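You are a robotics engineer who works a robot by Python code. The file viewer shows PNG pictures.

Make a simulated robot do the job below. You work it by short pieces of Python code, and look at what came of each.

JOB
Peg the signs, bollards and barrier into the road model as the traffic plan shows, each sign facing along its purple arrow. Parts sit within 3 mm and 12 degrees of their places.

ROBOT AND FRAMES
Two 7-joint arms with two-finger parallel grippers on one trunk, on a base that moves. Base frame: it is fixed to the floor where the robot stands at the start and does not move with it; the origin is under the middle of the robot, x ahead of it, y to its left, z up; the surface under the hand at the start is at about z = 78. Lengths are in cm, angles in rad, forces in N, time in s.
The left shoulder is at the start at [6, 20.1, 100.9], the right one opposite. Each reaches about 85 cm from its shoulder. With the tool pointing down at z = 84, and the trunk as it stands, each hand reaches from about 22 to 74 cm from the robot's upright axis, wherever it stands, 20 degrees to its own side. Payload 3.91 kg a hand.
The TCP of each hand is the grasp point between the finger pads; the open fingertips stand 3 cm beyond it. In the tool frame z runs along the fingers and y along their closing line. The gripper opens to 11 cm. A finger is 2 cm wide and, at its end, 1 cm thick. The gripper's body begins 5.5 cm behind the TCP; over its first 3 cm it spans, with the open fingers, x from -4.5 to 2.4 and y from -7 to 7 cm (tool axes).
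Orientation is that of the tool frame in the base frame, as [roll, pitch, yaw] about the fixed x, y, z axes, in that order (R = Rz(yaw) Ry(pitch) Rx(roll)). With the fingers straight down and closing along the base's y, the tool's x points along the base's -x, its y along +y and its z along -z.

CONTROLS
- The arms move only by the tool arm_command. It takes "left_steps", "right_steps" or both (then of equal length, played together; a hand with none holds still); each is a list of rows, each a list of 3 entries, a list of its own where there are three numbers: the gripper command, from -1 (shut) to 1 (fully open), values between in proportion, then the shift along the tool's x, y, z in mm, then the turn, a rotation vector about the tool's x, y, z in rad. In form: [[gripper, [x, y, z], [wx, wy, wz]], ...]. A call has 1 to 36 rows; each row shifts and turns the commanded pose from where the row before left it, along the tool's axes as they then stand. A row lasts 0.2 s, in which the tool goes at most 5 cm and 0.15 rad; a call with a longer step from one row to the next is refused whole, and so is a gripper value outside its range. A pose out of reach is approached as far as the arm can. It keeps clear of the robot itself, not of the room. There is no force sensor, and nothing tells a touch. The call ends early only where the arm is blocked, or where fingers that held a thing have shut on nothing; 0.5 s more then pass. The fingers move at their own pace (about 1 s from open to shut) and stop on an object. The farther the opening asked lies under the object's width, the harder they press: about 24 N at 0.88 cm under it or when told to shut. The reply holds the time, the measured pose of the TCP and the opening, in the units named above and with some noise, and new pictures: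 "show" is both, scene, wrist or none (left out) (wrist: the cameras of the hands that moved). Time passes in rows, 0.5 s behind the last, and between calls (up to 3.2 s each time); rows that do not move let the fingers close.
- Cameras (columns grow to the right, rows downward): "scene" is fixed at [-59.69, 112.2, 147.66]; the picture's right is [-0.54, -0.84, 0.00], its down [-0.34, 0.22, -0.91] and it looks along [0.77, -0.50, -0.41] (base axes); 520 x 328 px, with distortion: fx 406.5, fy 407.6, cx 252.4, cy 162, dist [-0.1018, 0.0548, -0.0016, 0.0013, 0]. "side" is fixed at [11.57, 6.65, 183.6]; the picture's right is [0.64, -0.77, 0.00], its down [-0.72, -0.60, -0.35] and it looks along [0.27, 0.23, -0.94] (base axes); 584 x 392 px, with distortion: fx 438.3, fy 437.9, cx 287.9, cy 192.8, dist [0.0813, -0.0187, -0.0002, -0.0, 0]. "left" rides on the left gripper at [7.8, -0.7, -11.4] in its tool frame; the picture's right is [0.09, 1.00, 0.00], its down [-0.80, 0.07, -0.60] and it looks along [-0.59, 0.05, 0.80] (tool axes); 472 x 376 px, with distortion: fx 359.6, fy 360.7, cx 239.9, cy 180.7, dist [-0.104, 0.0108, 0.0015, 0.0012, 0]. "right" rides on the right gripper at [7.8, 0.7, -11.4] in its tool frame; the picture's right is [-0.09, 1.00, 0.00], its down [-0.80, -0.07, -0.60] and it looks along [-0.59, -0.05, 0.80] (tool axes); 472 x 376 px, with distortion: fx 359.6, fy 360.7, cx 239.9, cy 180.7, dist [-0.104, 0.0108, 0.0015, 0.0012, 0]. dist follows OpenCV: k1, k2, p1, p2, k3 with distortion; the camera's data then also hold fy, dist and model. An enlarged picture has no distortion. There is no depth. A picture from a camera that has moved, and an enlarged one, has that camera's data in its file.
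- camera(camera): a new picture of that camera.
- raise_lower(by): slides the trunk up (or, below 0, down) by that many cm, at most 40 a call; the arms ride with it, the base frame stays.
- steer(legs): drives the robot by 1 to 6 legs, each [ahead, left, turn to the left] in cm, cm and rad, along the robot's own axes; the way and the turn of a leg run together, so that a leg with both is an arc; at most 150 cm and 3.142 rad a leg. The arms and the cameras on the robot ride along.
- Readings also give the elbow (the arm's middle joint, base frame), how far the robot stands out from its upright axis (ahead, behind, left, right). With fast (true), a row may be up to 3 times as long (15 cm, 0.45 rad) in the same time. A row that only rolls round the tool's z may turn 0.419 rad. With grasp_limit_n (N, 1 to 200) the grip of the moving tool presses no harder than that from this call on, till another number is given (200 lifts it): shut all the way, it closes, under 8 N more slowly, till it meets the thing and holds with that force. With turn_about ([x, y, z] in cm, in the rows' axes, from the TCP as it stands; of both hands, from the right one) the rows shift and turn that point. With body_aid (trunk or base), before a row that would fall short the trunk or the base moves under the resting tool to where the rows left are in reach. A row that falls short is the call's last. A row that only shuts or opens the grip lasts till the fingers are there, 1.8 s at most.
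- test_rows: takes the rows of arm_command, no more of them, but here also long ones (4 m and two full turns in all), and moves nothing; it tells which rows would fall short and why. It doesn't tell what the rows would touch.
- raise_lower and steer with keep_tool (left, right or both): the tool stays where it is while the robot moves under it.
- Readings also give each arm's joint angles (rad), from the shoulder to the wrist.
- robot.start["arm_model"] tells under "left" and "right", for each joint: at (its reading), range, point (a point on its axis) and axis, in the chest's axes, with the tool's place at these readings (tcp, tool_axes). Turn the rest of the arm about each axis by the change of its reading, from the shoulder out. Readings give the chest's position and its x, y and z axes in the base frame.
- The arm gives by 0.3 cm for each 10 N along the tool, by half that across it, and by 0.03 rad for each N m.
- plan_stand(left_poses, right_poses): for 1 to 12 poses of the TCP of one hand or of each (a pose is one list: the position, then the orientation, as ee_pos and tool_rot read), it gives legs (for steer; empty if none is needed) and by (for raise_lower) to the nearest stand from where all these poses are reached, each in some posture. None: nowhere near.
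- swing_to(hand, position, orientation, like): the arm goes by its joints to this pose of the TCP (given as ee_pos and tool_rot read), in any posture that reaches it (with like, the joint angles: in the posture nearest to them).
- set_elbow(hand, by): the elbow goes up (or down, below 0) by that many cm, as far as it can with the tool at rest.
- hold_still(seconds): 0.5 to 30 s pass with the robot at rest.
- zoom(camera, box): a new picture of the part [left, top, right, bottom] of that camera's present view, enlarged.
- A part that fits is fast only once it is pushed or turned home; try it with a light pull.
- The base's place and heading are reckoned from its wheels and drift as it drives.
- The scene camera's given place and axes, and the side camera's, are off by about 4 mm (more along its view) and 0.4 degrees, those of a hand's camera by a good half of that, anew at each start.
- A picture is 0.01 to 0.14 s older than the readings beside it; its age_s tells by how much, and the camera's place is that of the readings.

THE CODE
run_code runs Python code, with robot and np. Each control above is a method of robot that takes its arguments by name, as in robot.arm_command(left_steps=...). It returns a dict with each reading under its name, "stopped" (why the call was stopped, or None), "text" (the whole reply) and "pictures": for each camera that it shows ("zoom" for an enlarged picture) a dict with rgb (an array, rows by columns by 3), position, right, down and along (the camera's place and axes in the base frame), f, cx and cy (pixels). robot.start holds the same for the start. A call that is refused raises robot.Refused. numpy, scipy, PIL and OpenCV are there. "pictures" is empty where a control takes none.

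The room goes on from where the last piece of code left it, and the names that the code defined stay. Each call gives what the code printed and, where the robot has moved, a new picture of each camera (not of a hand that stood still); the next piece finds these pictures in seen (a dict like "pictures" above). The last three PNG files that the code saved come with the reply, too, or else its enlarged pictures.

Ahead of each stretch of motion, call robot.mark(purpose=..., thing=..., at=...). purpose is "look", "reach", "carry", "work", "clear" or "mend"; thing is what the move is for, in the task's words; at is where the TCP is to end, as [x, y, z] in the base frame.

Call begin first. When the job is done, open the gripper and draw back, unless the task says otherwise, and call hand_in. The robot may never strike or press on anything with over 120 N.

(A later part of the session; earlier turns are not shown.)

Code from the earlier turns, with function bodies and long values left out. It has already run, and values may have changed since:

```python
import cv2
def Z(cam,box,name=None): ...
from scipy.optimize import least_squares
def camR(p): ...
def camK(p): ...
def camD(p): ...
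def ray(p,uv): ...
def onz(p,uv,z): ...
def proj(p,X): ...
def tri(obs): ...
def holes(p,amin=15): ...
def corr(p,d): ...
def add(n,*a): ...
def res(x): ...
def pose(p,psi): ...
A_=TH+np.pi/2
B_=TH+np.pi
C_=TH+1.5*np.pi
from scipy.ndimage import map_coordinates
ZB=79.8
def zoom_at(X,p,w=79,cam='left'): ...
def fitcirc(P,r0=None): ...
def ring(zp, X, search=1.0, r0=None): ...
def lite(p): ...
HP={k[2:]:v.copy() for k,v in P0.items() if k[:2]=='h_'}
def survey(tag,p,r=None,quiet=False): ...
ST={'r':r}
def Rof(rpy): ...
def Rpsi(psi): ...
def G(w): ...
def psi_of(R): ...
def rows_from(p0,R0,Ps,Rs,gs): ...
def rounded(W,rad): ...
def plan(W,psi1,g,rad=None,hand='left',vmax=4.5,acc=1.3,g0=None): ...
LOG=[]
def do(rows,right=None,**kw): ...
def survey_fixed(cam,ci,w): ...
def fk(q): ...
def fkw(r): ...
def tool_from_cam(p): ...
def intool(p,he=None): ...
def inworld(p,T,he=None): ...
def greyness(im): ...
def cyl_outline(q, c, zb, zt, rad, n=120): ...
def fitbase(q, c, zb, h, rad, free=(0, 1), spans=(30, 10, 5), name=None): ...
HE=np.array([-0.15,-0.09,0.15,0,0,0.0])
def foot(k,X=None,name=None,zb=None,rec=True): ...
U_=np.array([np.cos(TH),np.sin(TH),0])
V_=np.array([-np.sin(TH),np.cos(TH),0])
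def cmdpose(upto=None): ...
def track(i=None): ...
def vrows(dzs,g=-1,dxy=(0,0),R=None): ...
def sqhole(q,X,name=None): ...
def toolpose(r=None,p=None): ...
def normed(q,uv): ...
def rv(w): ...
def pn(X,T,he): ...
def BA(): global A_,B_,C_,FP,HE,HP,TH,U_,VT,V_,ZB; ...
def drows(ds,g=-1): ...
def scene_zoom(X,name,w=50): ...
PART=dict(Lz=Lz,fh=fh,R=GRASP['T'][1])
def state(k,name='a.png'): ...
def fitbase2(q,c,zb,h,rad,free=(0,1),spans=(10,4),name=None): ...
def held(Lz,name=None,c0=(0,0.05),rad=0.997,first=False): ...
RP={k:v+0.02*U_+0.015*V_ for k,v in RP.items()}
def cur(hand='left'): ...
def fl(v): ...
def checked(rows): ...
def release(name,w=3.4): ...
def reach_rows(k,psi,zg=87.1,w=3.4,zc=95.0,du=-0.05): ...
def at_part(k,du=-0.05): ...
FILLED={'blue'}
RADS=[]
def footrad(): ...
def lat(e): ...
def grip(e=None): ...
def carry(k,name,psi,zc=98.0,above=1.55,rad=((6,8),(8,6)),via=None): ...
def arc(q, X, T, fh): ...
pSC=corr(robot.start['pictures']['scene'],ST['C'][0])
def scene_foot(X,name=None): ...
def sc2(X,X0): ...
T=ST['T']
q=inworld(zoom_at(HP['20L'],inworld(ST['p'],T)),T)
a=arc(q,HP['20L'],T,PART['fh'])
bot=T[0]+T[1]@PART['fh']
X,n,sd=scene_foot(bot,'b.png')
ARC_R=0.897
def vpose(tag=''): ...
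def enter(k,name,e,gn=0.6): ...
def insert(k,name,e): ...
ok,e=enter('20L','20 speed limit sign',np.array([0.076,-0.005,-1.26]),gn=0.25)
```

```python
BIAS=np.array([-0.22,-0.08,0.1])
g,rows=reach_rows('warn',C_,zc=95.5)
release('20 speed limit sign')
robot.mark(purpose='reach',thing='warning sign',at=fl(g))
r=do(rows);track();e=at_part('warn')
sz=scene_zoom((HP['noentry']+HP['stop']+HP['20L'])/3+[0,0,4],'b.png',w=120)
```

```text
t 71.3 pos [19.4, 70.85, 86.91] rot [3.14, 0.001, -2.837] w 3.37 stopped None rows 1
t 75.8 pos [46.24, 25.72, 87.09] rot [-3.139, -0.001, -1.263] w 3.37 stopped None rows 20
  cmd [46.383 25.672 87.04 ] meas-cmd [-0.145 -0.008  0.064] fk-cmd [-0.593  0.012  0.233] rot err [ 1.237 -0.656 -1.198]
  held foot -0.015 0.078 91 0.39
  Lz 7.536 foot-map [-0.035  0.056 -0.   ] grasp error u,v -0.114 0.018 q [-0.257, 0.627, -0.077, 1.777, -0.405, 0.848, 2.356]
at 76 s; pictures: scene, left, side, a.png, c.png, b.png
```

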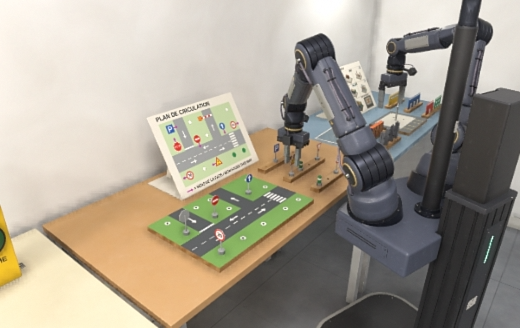

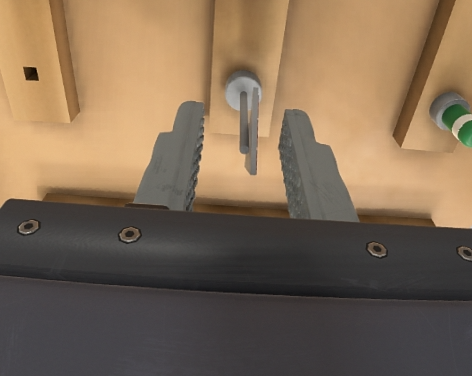

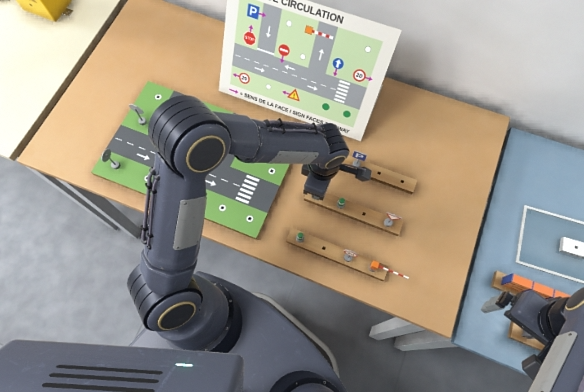

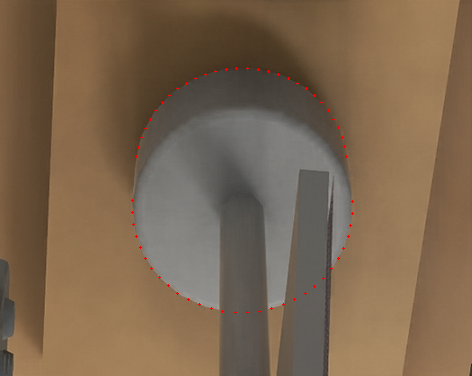

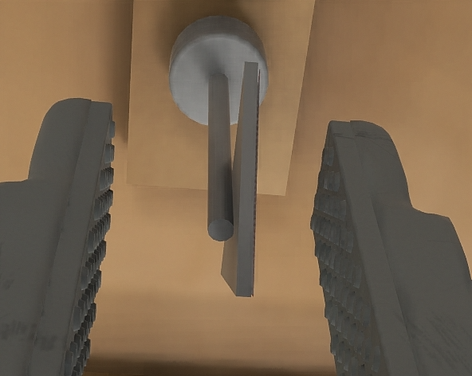

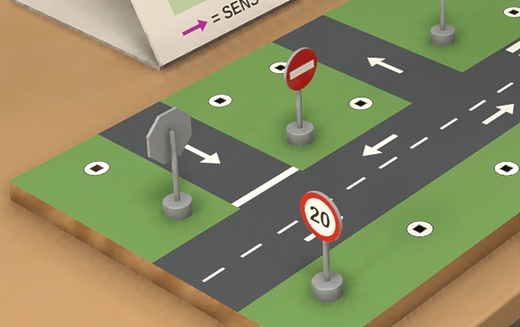

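```python
def grip(e=None):
    rad=footrad();RADS.append(rad);print('  foot radii',np.round(RADS,4))
    L0=PART['Lz'];Lr=L0+np.clip((0.998/rad-1)*(L0+11),-0.15,0.15)
    rows=[[-1,[0,0,0],[0,0,0]]]
    if e is not None and (abs(e@U_)>0.07 or abs(e@V_)>0.2): rows=drows([e*0.8])+rows
    r=do(rows);T=toolpose();PART.update(Lz=0.45*(T[0][2]-ZB)+0.25*L0+0.3*Lr,R=T[1]);print('  Lz',PART['Lz'],T[0][2]-ZB,L0,Lr)
    PART['fh']=held(PART['Lz'],'c.png',c0=PART['fh'][:2],first=True);return r
r=grip(e)
assert 0.35<r['left_gripper_width']<0.7
BIAS=np.array([-0.27,-0.12,0.07])
e=carry('warn','warning sign',B_,zc=93.5,rad=((4.5,8),(8,3.8)),above=1.45)
sz=scene_zoom(HP['warn']+[0,0,1],'b.png',w=28)
```

```text
foot radii [0.993 1.    1.003 0.993]
t 77.3 pos [46.14, 25.45, 87.07] rot [-3.141, 0.001, -1.263] w 0.48 stopped None rows 2
  Lz 7.550659677863582 7.509437746623604 7.535870530481475 7.624816864208639
  held foot -0.083 -0.072 81 0.49
t 82.1 pos [25.01, 53.13, 88.64] rot [-3.141, 0.001, -2.831] w 0.48 stopped None rows 20
  cmd [25.1   53.135 88.467] meas-cmd [-0.116 -0.046  0.145] fk-cmd [-0.63  -0.081  0.24 ] rot err [-0.967 -0.396  1.64 ]
  q [0.354, 0.016, -0.391, 2.201, -0.377, 0.721, -0.176] chest [0.0011, 0.0002, 1.0]
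  vpose [('b1', 90), ('e1', 90), ('warn', 75)] d [-0.044 -0.074 -0.027] [-0.122  0.    -0.502] cost 1.3
  held foot -0.082 -0.074 82 0.52
  to hole [-0.121  0.011 -1.467] (u,v) -0.112 0.047 axis lean [-0.323 -0.917] yaw err 1.1
at 82 s; pictures: scene, left, side, c.png, a.png, b.png
```

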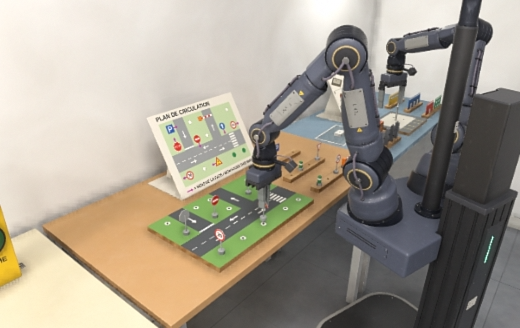

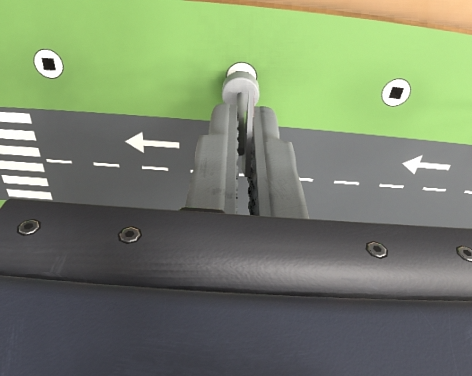

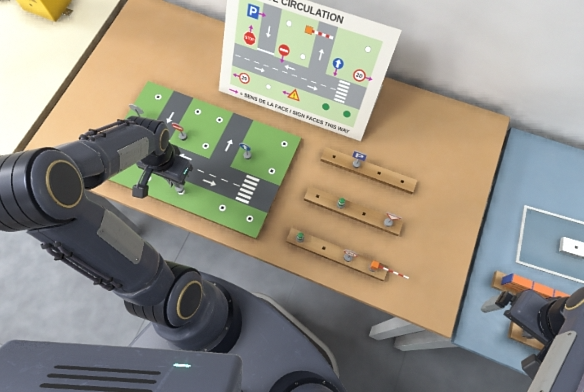

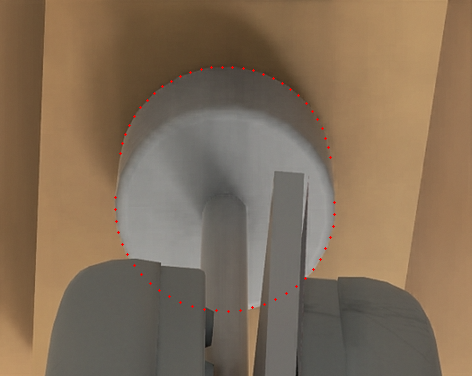

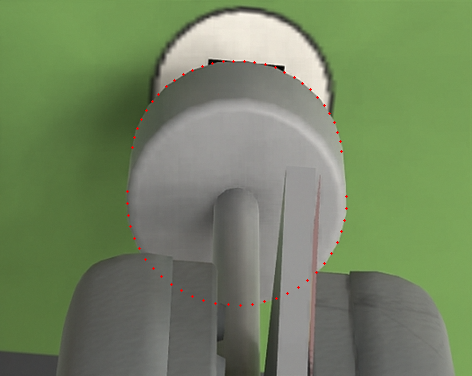

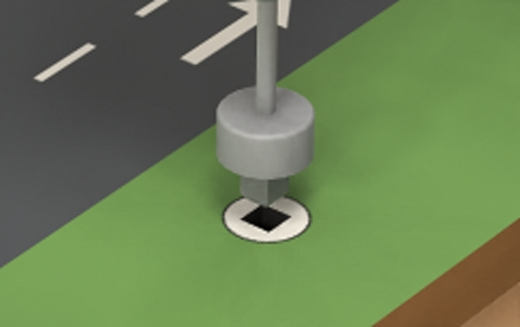

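```python
ok,e=insert('warn','warning sign',e);print(ok)
```

```text
t 82.8 pos [24.85, 53.08, 88.3] rot [-3.139, 0.001, -2.831] w 0.48 stopped None rows 2
  vpose [('b1', 90), ('e1', 90), ('warn', 60)] d [-0.071 -0.084 -0.017] [ 0.125  0.095 -0.348] cost 1.0
  held foot -0.082 -0.074 86 0.47
  to hole [ 0.013  0.021 -1.203] (u,v) 0.019 0.016 axis lean [-0.462 -1.793] yaw err 1.4
t 83.7 pos [24.74, 52.99, 87.61] rot [-3.139, 0.001, -2.833] w 0.48 stopped None rows 3
  vpose [('b1', 90), ('e1', 90), ('warn', 40)] d [-0.05  -0.045  0.017] [-0.014  0.029  0.028] cost 1.0
  held foot -0.081 -0.074 82 0.47
  to hole [-0.006 -0.004 -0.605] (u,v) -0.007 -0.002 axis lean [-0.548 -1.559] yaw err 0.4
  chest [0.0011, 0.0002, 1.0]
t 84.7 pos [24.81, 53.06, 87.03] rot [-3.139, 0.001, -2.833] w 0.48 stopped None rows 3
  vpose [('b1', 90), ('e1', 90)] d [-0.054 -0.079  0.051] [ 0.044  0.05  -0.35 ] cost 1.4
  held foot -0.083 -0.077 86 0.42
  to hole [-0.025 -0.019  0.056] (u,v) -0.029 -0.01 axis lean [-0.165 -1.941] yaw err 0.3
  chest [0.0009, 0.0, 1.0]
  cmd [25.025 53.155 86.841] meas-cmd [-0.132 -0.021  0.17 ] fk-cmd [-0.63   0.015  0.341] rot err [-2.158 -0.604  0.631]
True
at 85 s; pictures: scene, left, side, a.png, b.png
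```

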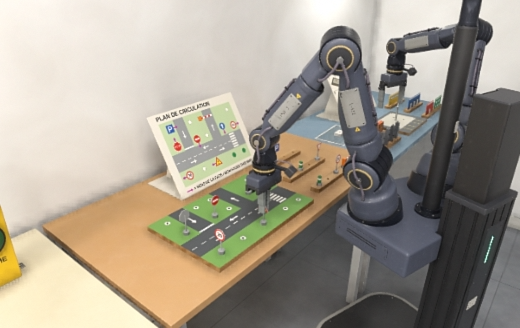

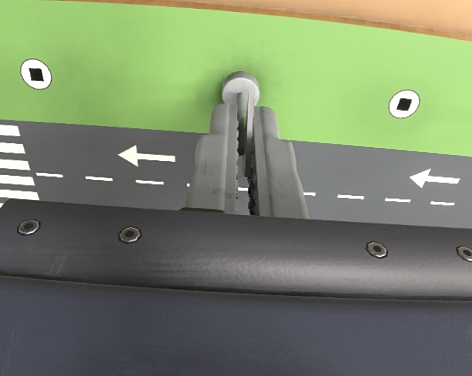

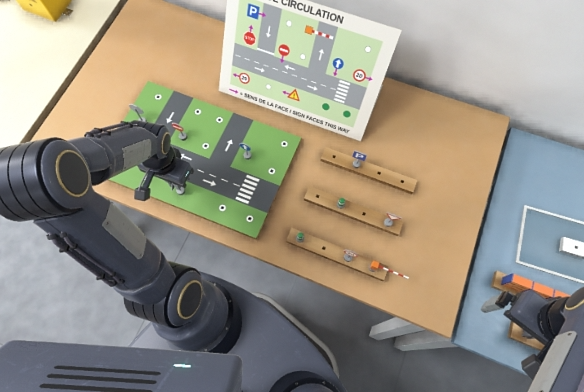

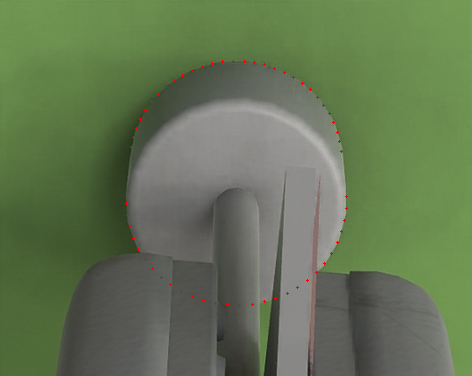

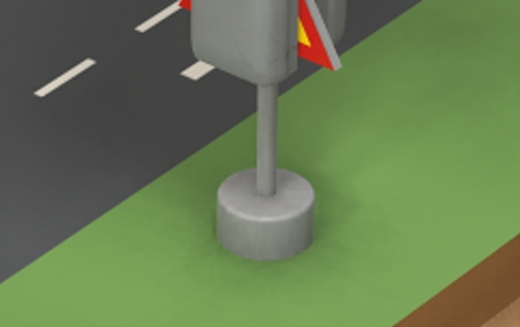

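```python
BIAS=np.array([-0.24,-0.09,0.1])
g,rows=reach_rows('P',A_,zc=95.5)
release('warning sign')
robot.mark(purpose='reach',thing='parking sign',at=fl(g))
r=do(rows);track();e=at_part('P')
sz=scene_zoom(HP['e2']-6*U_+[0,0,4],'b.png',w=160)
```

```text
t 85.6 pos [24.8, 53.03, 87.06] rot [-3.139, -0.001, -2.833] w 3.39 stopped None rows 1
t 90.7 pos [59.49, 23.42, 87.22] rot [-3.141, 0.001, 1.874] w 3.39 stopped None rows 20
  cmd [59.714 23.415 87.052] meas-cmd [-0.169 -0.093  0.166] fk-cmd [-0.573 -0.083  0.33 ] rot err [-0.133  1.711 -4.399]
  held foot -0.008 -0.122 108 0.36
  Lz 7.65 foot-map [-0.093 -0.063  0.   ] grasp error u,v -0.174 -0.007 q [-0.11, 0.956, 0.154, 1.157, -0.515, 1.161, -0.824]
at 91 s; pictures: scene, left, side, a.png, c.png, b.png
```

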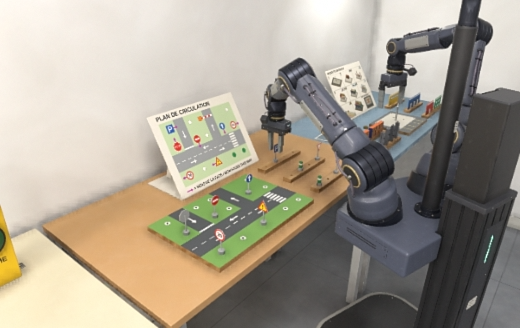

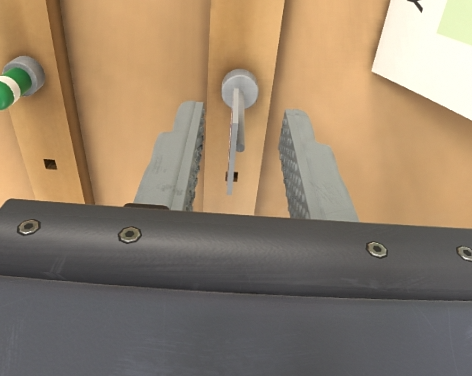

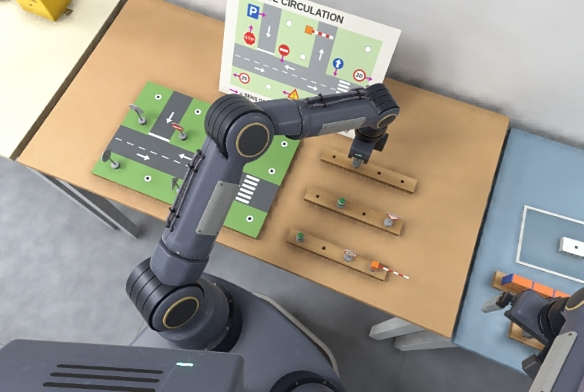

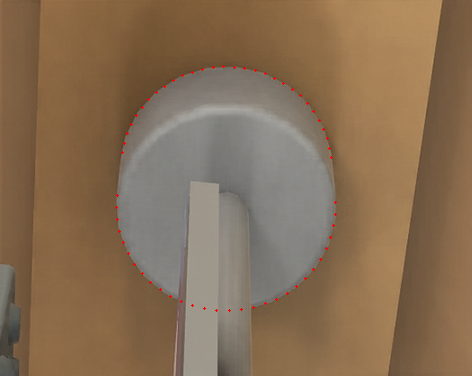

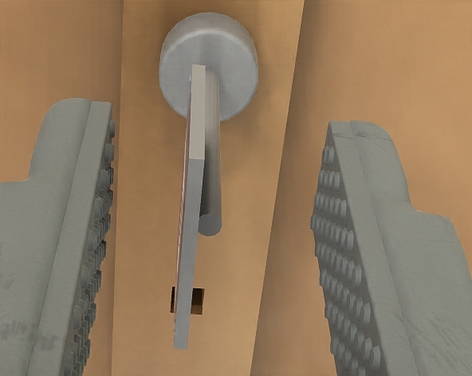

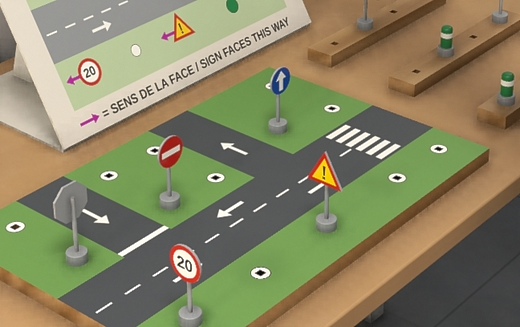

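```python
r=grip(e)
assert 0.35<r['left_gripper_width']<0.7
BIAS=np.array([-0.29,-0.1,0.05])
e=carry('P','parking sign',B_,zc=93.5,rad=((4.5,8),(8,3.8)),above=1.45)
sz=scene_zoom(HP['P']+[0,0,1],'b.png',w=28)
```

```text
foot radii [0.993 1.    1.003 0.993 0.997]
t 91.3 pos [59.35, 23.33, 87.2] rot [-3.141, -0.001, 1.876] w 0.52 stopped None rows 2
  Lz 7.653680107398594 7.646408699659219 7.649915412003992 7.667724465169824
  held foot 0.034 0.091 100 0.43
t 96.8 pos [40.87, 77.46, 88.57] rot [-3.141, 0.002, -2.841] w 0.5 stopped None rows 22
  cmd [41.125 77.438 88.594] meas-cmd [-0.259 -0.022  0.03 ] fk-cmd [-0.703  0.008  0.352] rot err [-0.382 -1.099 -6.974]
  q [0.756, 0.703, -0.211, 0.949, -0.08, 1.222, -0.579] chest [0.0016, 0.0008, 1.0]
  vpose [('e3', 90), ('P', 68)] d [-0.059 -0.062  0.041] [-0.874 -0.231  1.846] cost 6.9
  held foot 0.036 0.071 99 0.51
  to hole [ 0.001  0.014 -1.443] (u,v) 0.006 0.012 axis lean [ 3.326 -0.095] yaw err -5.1
at 97 s; pictures: scene, left, side, c.png, a.png, b.png
```

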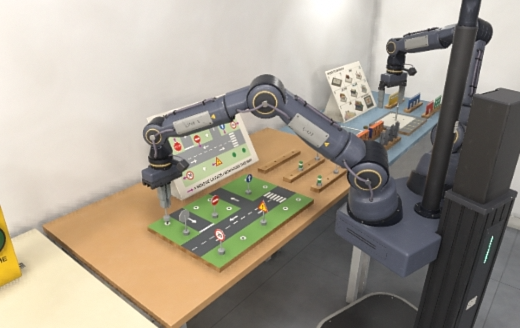

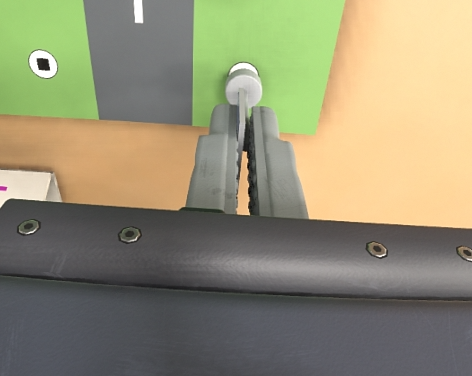

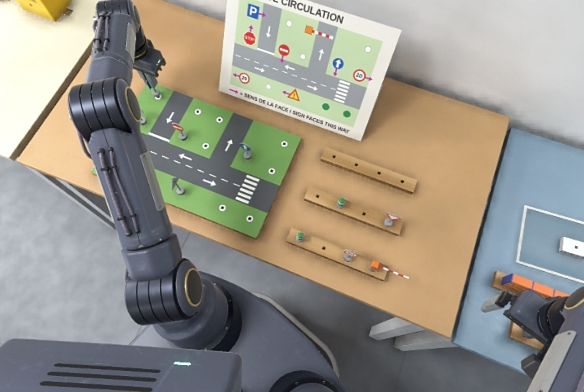

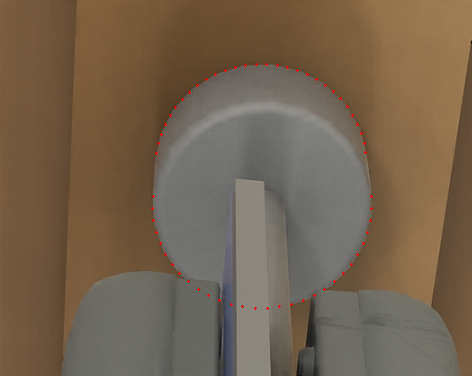

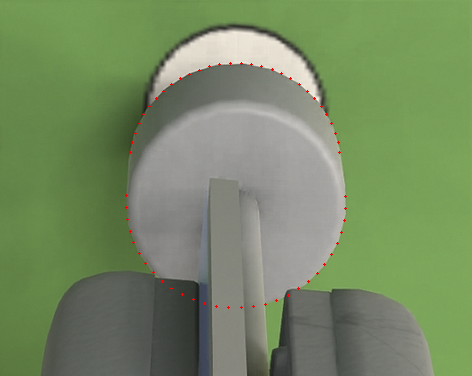

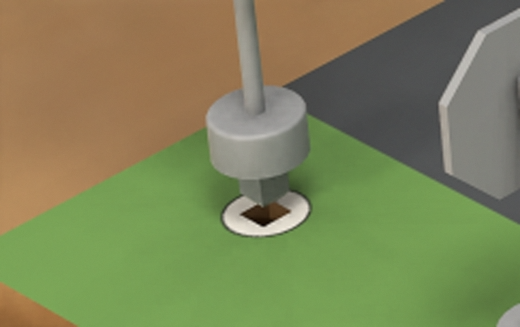

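```python
ok,e=insert('P','parking sign',e);print(ok)
```

```text
t 97.8 pos [40.76, 77.44, 87.9] rot [-3.139, 0.002, -2.839] w 0.5 stopped None rows 3
  vpose [('e3', 90), ('P', 36)] d [-0.1   -0.023  0.09 ] [-0.815 -0.203  1.072] cost 5.8
  held foot 0.038 0.07 93 0.47
  to hole [ 0.042 -0.008 -0.685] (u,v) 0.038 -0.02 axis lean [ 3.415 -1.265] yaw err -4.1
  chest [0.0017, 0.0008, 1.0]
t 98.7 pos [40.74, 77.47, 87.19] rot [3.141, 0.002, -2.839] w 0.5 stopped None rows 3
  vpose [('e3', 90)] d [-0.016 -0.061  0.003] [-0.043  0.003 -0.025] cost 0.2
  held foot 0.035 0.075 97 0.52
  to hole [-0.013  0.03   0.046] (u,v) -0.003 0.033 axis lean [2.134 2.288] yaw err -5.5
  chest [0.0013, 0.0004, 1.0]
  cmd [41.128 77.446 86.896] meas-cmd [-0.281 -0.073  0.277] fk-cmd [-0.706 -0.034  0.523] rot err [ 1.169 -0.139 -5.47 ]
True
at 99 s; pictures: scene, left, side, a.png, b.png
```

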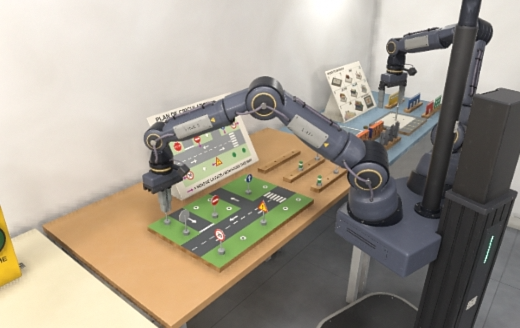

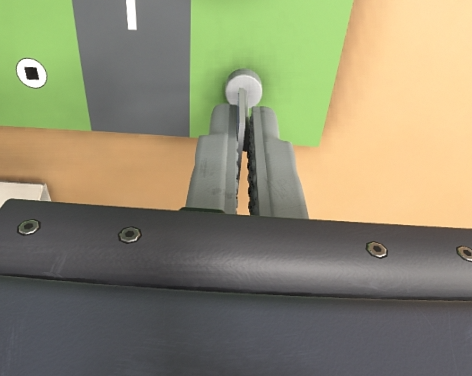

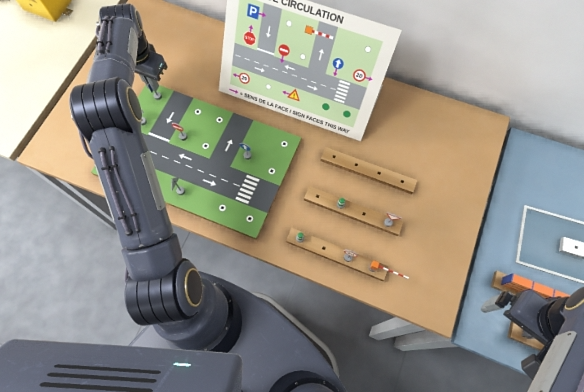

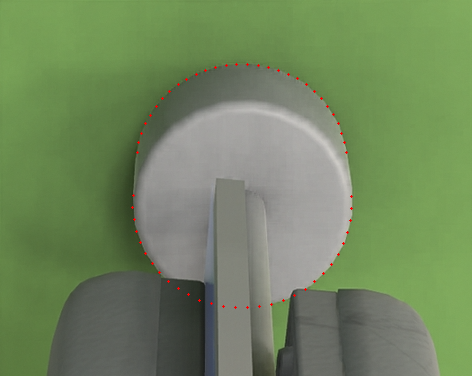

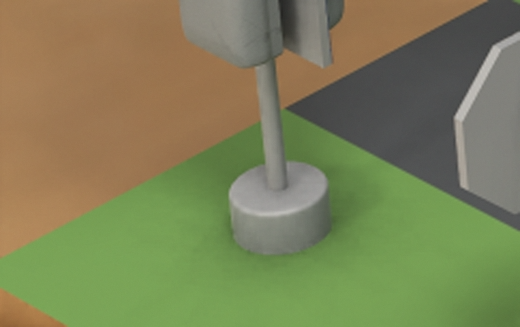

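```python
BIAS=np.array([-0.19,-0.13,0.09])
g,rows=reach_rows('20b',A_,zc=95.5)
release('parking sign')
robot.mark(purpose='reach',thing='second 20 speed limit sign',at=fl(g))
r=do(rows);track();e=at_part('20b')
sz=scene_zoom(HP['noentry']-3*U_+[0,0,4],'b.png',w=160)
```

```text
t 99.7 pos [40.74, 77.31, 86.93] rot [-3.141, -0.001, -2.83] w 3.4 stopped None rows 1
t 105.3 pos [38.59, 10.21, 87.02] rot [-3.138, 0.0, 1.879] w 3.4 stopped None rows 23
  cmd [38.664 10.291 87.006] meas-cmd [-0.095 -0.041  0.026] fk-cmd [-0.607  0.041  0.161] rot err [-1.081  5.335 -0.161]
  held foot -0.033 -0.04 106 0.43
  Lz 7.464 foot-map [-0.01   0.023  0.   ] grasp error u,v -0.114 -0.032 q [-0.367, 0.754, 0.314, 1.84, -0.644, 0.908, -0.15]
at 105 s; pictures: scene, left, side, a.png, c.png, b.png
```

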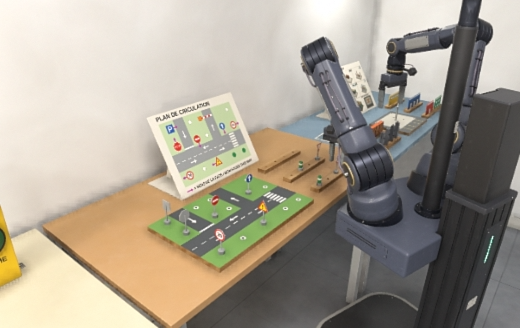

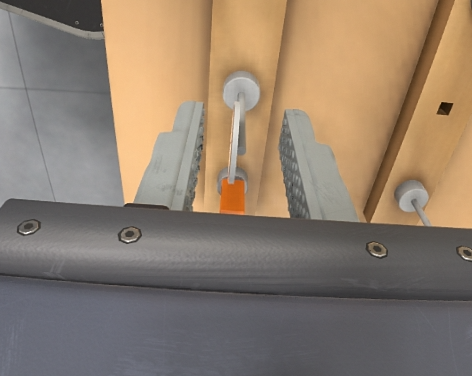

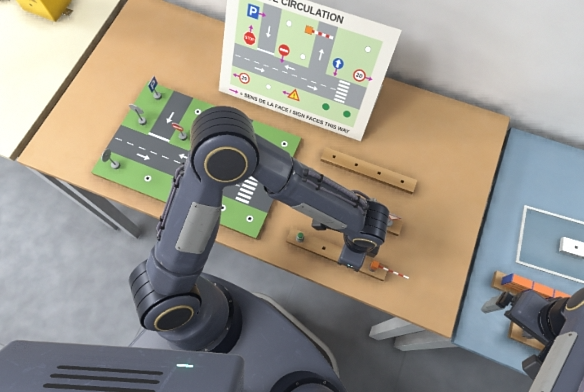

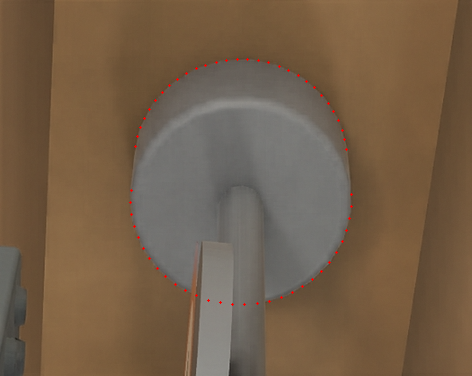

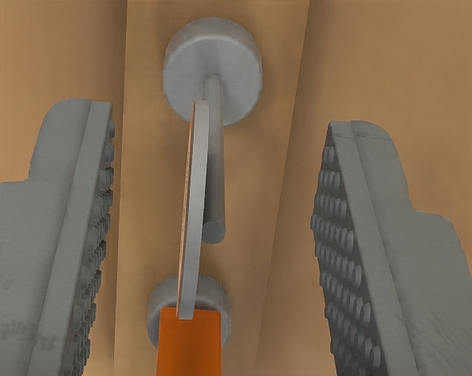

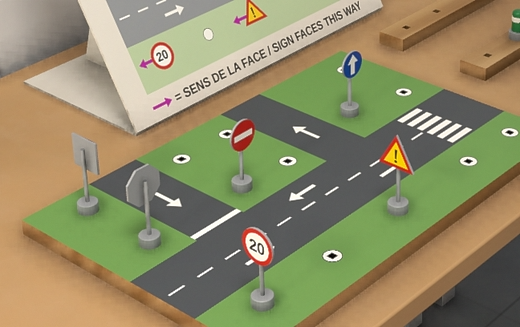

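```python
r=grip(e)
assert 0.35<r['left_gripper_width']<0.7
BIAS=np.array([-0.22,-0.11,0.08])
e=carry('20R','second 20 speed limit sign',B_,zc=93.5,rad=((4.5,8),(8,3.8)),above=1.45)
sz=scene_zoom(HP['20R']+[0,0,1],'b.png',w=28)
```

```text
foot radii [0.993 1.    1.003 0.993 0.997 0.996]
t 106.3 pos [38.37, 10.27, 87.15] rot [-3.138, -0.002, 1.879] w 0.47 stopped None rows 2
  Lz 7.523693962769552 7.565053708473698 7.464222118592829 7.511214214360601
  held foot -0.073 0.078 89 0.46
t 110.7 pos [43.88, 39.12, 88.45] rot [-3.14, 0.004, -2.838] w 0.47 stopped None rows 20
  cmd [44.2   39.114 88.47 ] meas-cmd [-0.215  0.025 -0.028] fk-cmd [-0.646  0.083  0.154] rot err [-0.293 -2.508 -3.728]
  q [0.026, 0.44, -0.105, 1.845, -0.407, 0.853, 0.454] chest [0.0017, 0.0, 1.0]
  vpose [('20R', 71)] d [ 0.011 -0.007  0.   ] [-0.004 -0.006  0.   ] cost 0.0
  held foot -0.072 0.073 86 0.44
  to hole [-0.05  -0.123 -1.351] (u,v) -0.085 -0.103 axis lean [3.828 3.314] yaw err -3.7
at 111 s; pictures: scene, left, side, c.png, a.png, b.png
```

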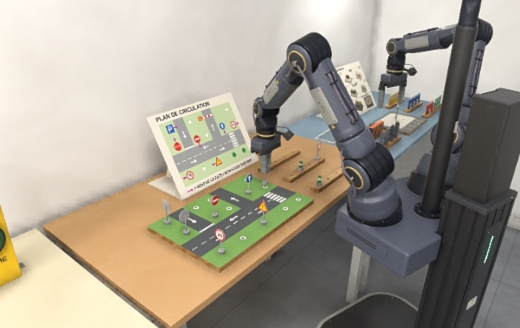

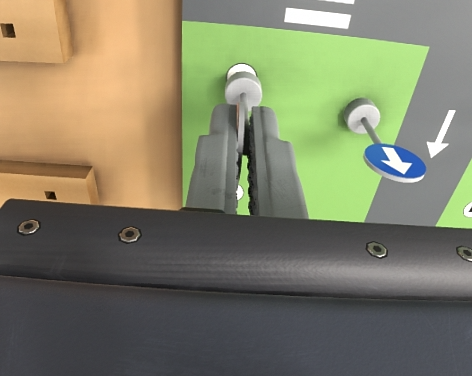

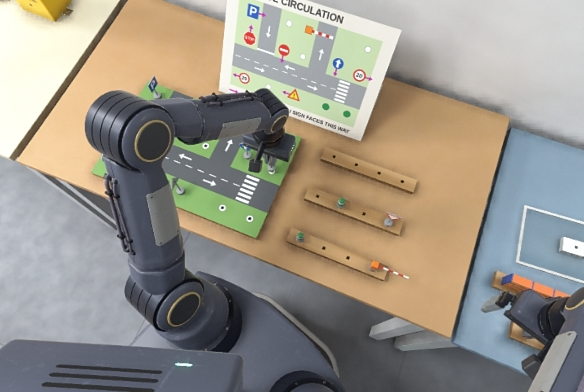

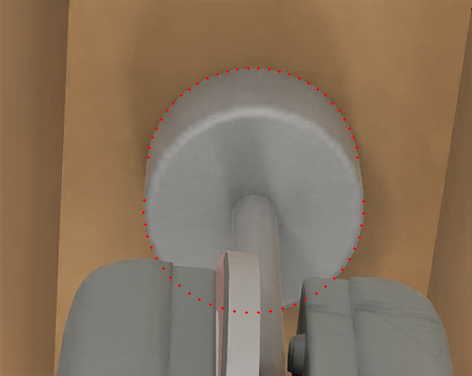

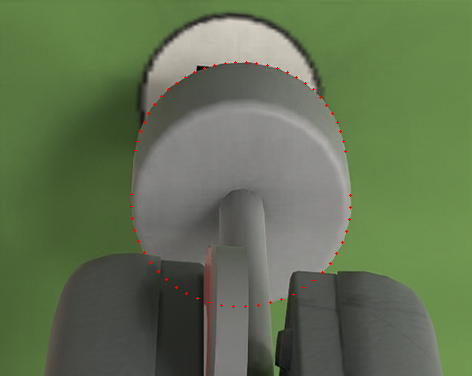

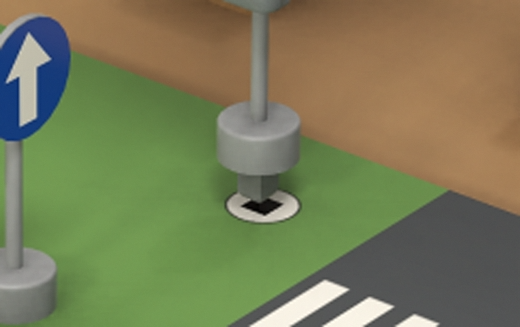

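```python
def xcheck():
    T=ST['T'];bot=T[0]+T[1]@PART['fh'];X,n,sd=scene_foot(bot);d=sc2(X,bot)-[0.037,-0.03];print('  scene check (right, up)',d,n,sd);return d
d=xcheck()
assert np.abs(d).max()<0.12
ok,e=insert('20R','second 20 speed limit sign',e);print(ok);xcheck()
```

```text
scene check (right, up) [-0.046  0.004] 95 0.38
t 111.1 pos [43.83, 39.09, 88.48] rot [-3.14, 0.004, -2.838] w 0.47 stopped None rows 2
  vpose [('20R', 69)] d [ 0.051 -0.001  0.003] [-0.    -0.029 -0.   ] cost 0.1
  held foot -0.073 0.073 90 0.44
  to hole [-0.012 -0.093 -1.365] (u,v) -0.039 -0.085 axis lean [4.515 3.265] yaw err -3.7
t 111.9 pos [43.91, 38.91, 88.44] rot [-3.14, 0.004, -2.838] w 0.47 stopped None rows 2
  vpose [('20R', 62)] d [-0.032  0.001 -0.002] [0.    0.018 0.   ] cost 0.1
  held foot -0.073 0.072 88 0.44
  to hole [ 0.017  0.038 -1.269] (u,v) 0.028 0.031 axis lean [5.032 3.493] yaw err -3.6
t 113.3 pos [44.04, 39.02, 87.7] rot [3.14, 0.003, -2.835] w 0.47 stopped None rows 3
  vpose [('20R', 45)] d [0.024 0.025 0.002] [ 0.013 -0.012 -0.   ] cost 0.1
  held foot -0.072 0.079 83 0.44
  to hole [-0.007  0.005 -0.649] (u,v) -0.006 0.007 axis lean [2.57  6.364] yaw err -2.5
  chest [0.0017, 0.0001, 1.0]
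t 114.1 pos [43.97, 38.86, 87.03] rot [3.138, 0.003, -2.835] w 0.47 stopped None rows 3
  vpose [] d [0.024 0.025 0.002] [0. 0. 0.] cost 0.0
  held foot -0.071 0.101 86 0.43
  to hole [-0.044  0.026  0.   ] (u,v) -0.034 0.038 axis lean [1.873 8.633] yaw err -1.5
  chest [0.0013, -0.0001, 1.0]
  cmd [44.17  38.986 86.705] meas-cmd [-0.177 -0.1    0.383] fk-cmd [-0.619 -0.035  0.576] rot err [ 5.014 -0.563 -1.488]
True
  scene check (right, up) [-0.059  0.009] 113 0.36
at 114 s; pictures: scene, left, side, a.png, b.png
```

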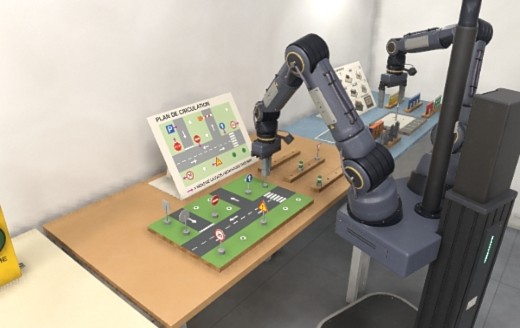

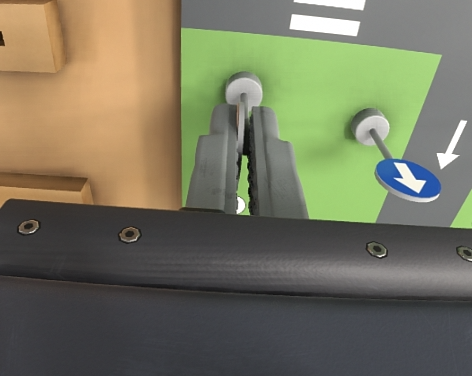

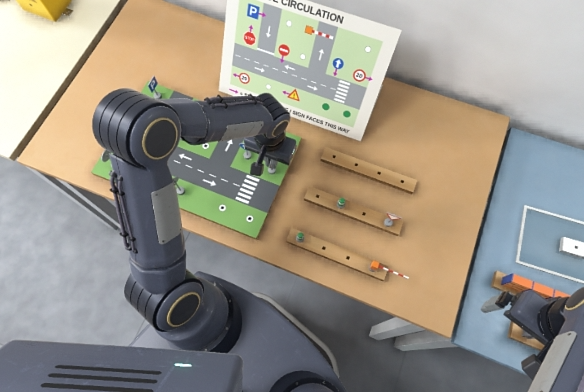

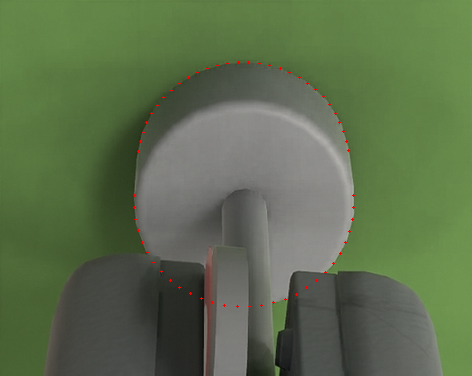

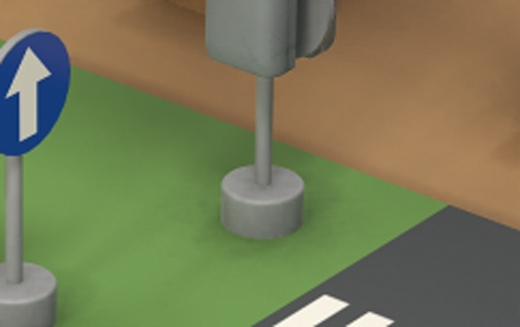

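```python
BIAS=np.array([-0.15,-0.08,0.08])
def reach_rows(k,psi,zg=87.1,w=3.4,zc=95.0,du=-0.05,zc2=None,rad=((3.8,7),(7,3.5))):
    p0=cur()[0];g=np.r_[RP[k][:2],zg]+du*U_
    return g,checked(plan([np.r_[p0[:2],zc],np.r_[g[:2],zc2 or zc],g],psi,G(w),rad=list(rad),acc=0.85))
g,rows=reach_rows('bolA',B_,zg=83.95,w=4.0,zc=94.5,zc2=92.0,du=0,rad=((3.5,7),(7,4)))
for rw in rows[:3]: rw[0]=G(2.8)
release('second 20 speed limit sign',w=2.8)
robot.mark(purpose='reach',thing='bollard',at=fl(g))
r=do(rows);track();e=at_part('bolA',du=0)
sz=scene_zoom(RP['bolA']+[0,0,3],'b.png',w=50)
```

```text
t 115.1 pos [43.87, 38.88, 86.82] rot [3.138, 0.003, -2.835] w 2.8 stopped None rows 1
t 118.6 pos [48.03, 19.7, 83.77] rot [3.138, 0.003, -2.835] w 4.0 stopped None rows 13
  cmd [48.239 19.788 83.876] meas-cmd [-0.172 -0.154 -0.006] fk-cmd [-0.642 -0.153  0.195] rot err [ 4.478 -0.711 -2.55 ]
  held foot 0.001 0.12 72 0.42
  Lz 4.302 foot-map [-0.045  0.059  0.   ] grasp error u,v 0.008 0.129 q [-0.311, 0.798, -0.021, 1.669, -0.449, 0.831, 0.93]
at 119 s; pictures: scene, left, side, a.png, c.png, b.png
```

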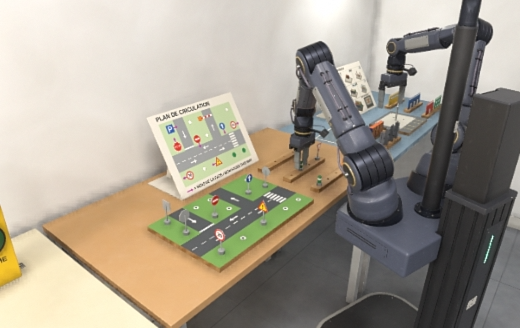

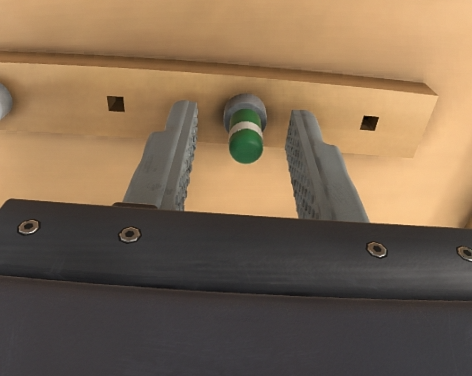

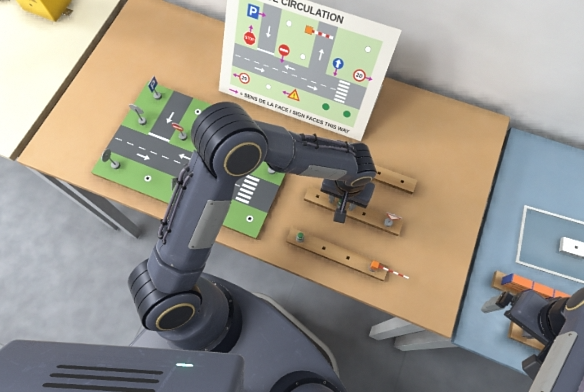

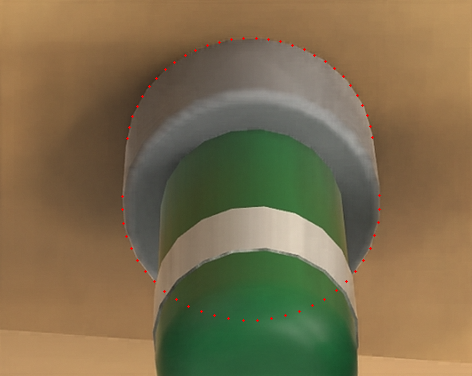

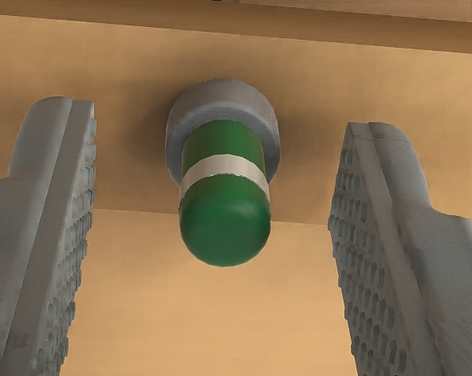

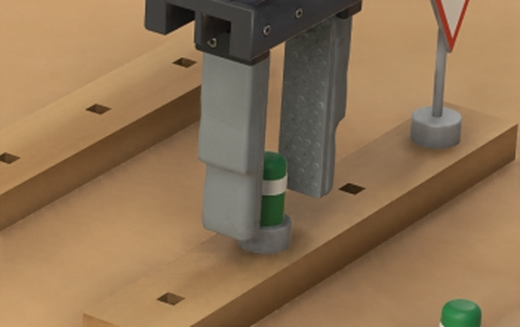

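```python
def grip(e=None):
    rad=footrad();RADS.append(rad);print('  foot radii',np.round(RADS,4))
    L0=PART['Lz'];Lr=L0+np.clip((0.998/rad-1)*(L0+11),-0.15,0.15)
    rows=[[-1,[0,0,0],[0,0,0]]];et=toolpose()[1].T@e;c0=PART['fh'][:2].copy()
    if abs(et[1])>0.07 or abs(et[0])>0.2: rows=drows([e*0.8])+rows;c0-=et[:2]
    r=do(rows);T=toolpose();PART.update(Lz=0.5*(T[0][2]-ZB)+0.25*L0+0.25*Lr,R=T[1]);print('  Lz',PART['Lz'],T[0][2]-ZB,L0,Lr)
    PART['fh']=held(PART['Lz'],'c.png',c0=c0,first=True);return r
r=grip(e)
assert 1.0<r['left_gripper_width']<1.6
BIAS=np.array([-0.17,-0.11,0.08])
e=carry('b1','bollard',B_,zc=90.3,rad=((4.5,8),(8,3.8)),above=1.5)
sz=scene_zoom(HP['b1']+[0,0,1.5],'b.png',w=28)
```

```text
foot radii [0.993 1.    1.003 0.993 0.997 0.996 0.992]
t 119.5 pos [48.04, 19.74, 83.98] rot [3.136, 0.003, -2.837] w 1.26 stopped None rows 2
  Lz 4.368035290819913 4.390979401079733 4.302037718197681 4.388144642922503
  held foot 0.011 -0.001 55 0.46
t 123.1 pos [28.3, 42.1, 85.39] rot [3.136, 0.003, -2.837] w 1.26 stopped None rows 16
  cmd [28.592 42.125 85.326] meas-cmd [-0.21  -0.018  0.012] fk-cmd [-0.627  0.044  0.151] rot err [ 6.334  0.12  -2.431]
  q [0.098, 0.159, -0.26, 2.356, -0.557, 0.576, 0.417] chest [0.0012, 0.0, 1.0]
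  vpose [('b2', 90), ('b1', 74)] d [ 0.038 -0.071  0.013] [-0.234 -0.08   0.422] cost 0.8
  held foot 0.013 0.001 50 0.44
  to hole [-0.001 -0.048 -1.415] (u,v) -0.015 -0.046 axis lean [-0.003  0.295] yaw err -2.0
at 123 s; pictures: scene, left, side, c.png, a.png, b.png
```

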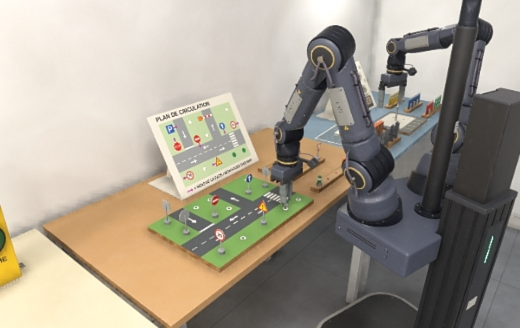

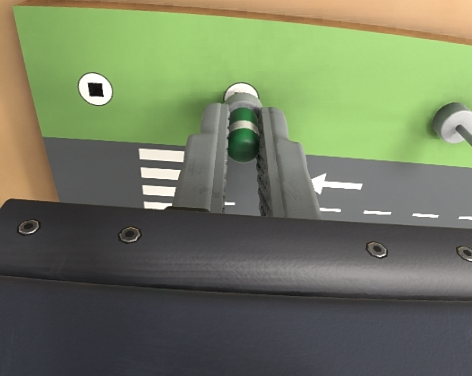

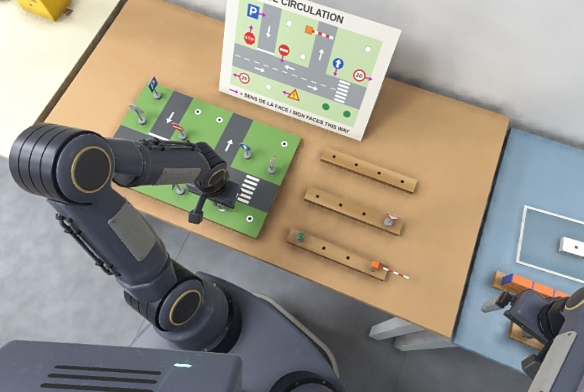

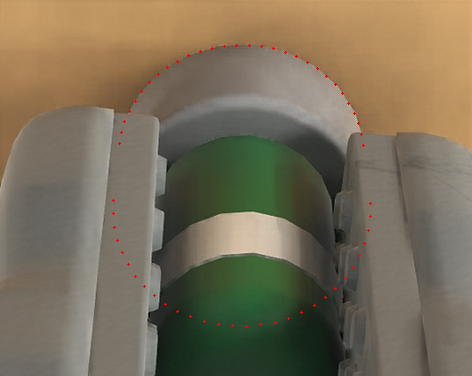

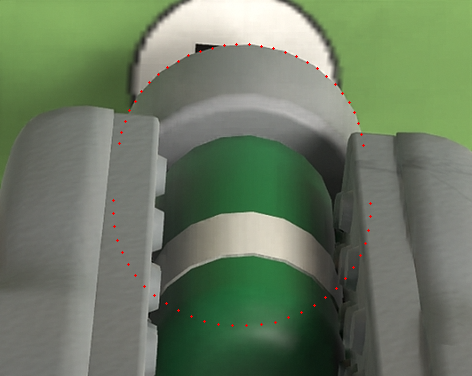

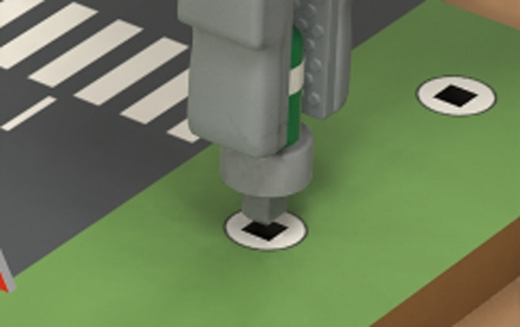

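```python
ok,e=enter('b1','bollard',e,gn=0.8);print(ok)
```

```text
t 124.1 pos [28.36, 42.28, 84.67] rot [3.14, 0.002, -2.837] w 1.26 stopped None rows 3
  vpose [('b2', 90), ('b1', 53)] d [-0.02  -0.057 -0.013] [-0.337 -0.095  0.79 ] cost 1.8
  held foot 0.013 -0.001 49 0.42
  to hole [ 0.017 -0.036 -0.736] (u,v) 0.005 -0.039 axis lean [ 1.005 -3.877] yaw err -3.0
  chest [0.0013, -0.0001, 1.0]
t 124.8 pos [28.47, 42.06, 83.9] rot [3.138, 0.004, -2.837] w 1.26 stopped None rows 3
  vpose [('b2', 90)] d [ 0.058 -0.033  0.007] [-0.028 -0.022  0.022] cost 0.2
  held foot 0.011 0.001 50 0.38
  to hole [-0.03   0.019  0.022] (u,v) -0.023 0.027 axis lean [ 1.418 -0.916] yaw err -3.8
  chest [0.0011, -0.0002, 1.0]
  cmd [28.594 42.087 83.606] meas-cmd [-0.212 -0.08   0.301] fk-cmd [-0.674 -0.06   0.45 ] rot err [ 4.921 -1.365 -3.796]
True
at 125 s; pictures: scene, left, side, a.png, b.png
```

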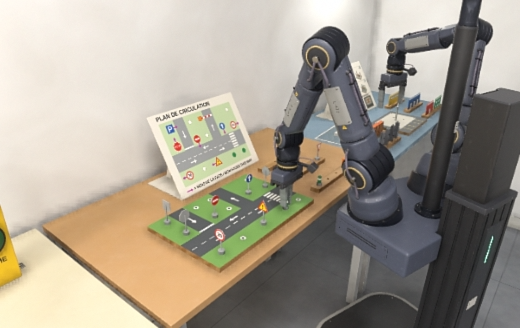

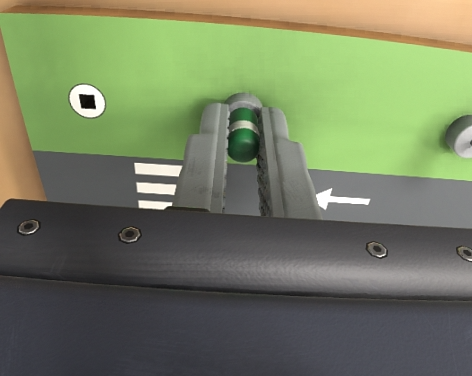

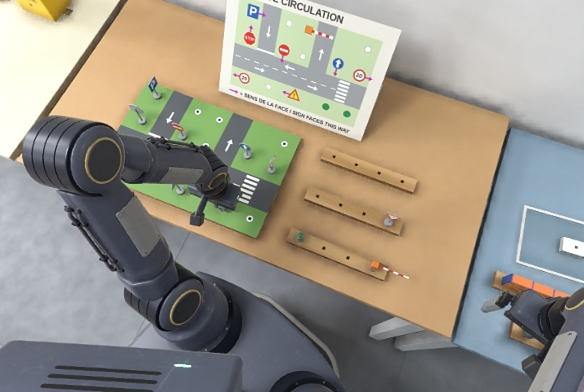

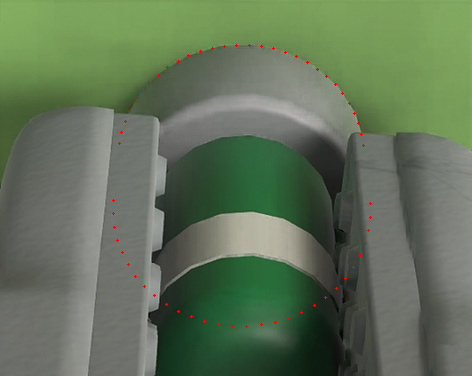

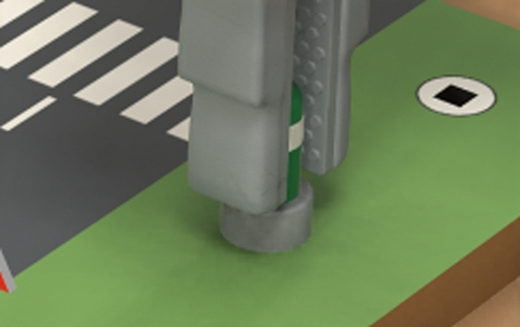

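```python
BIAS=np.array([-0.16,-0.12,0.03])
g,rows=reach_rows('bolB',B_,zg=84.0,w=4.0,zc=89.8,du=0,rad=((3.5,7),(7,3.3)))
release('bollard',w=4.0)
robot.mark(purpose='reach',thing='second bollard',at=fl(g))
r=do(rows);track();e=at_part('bolB',du=0)
sz=scene_zoom(HP['b1']+7*U_+[0,0,3],'b.png',w=90)
```

```text
t 125.7 pos [28.33, 42.0, 83.71] rot [3.136, 0.002, -2.836] w 4.06 stopped None rows 1
t 128.4 pos [34.91, 22.17, 84.14] rot [-3.139, -0.001, -2.836] w 4.06 stopped None rows 12
  cmd [34.933 22.095 83.98 ] meas-cmd [-0.016  0.024  0.13 ] fk-cmd [-0.501  0.02   0.254] rot err [-1.981  0.973 -2.36 ]
  held foot 0.126 -0.044 80 0.55
  Lz 4.542 foot-map [0.039 0.056 0.   ] grasp error u,v -0.126 -0.049 q [-0.368, 0.553, -0.026, 2.169, -0.565, 0.616, 1.147]
at 128 s; pictures: scene, left, side, a.png, c.png, b.png
```

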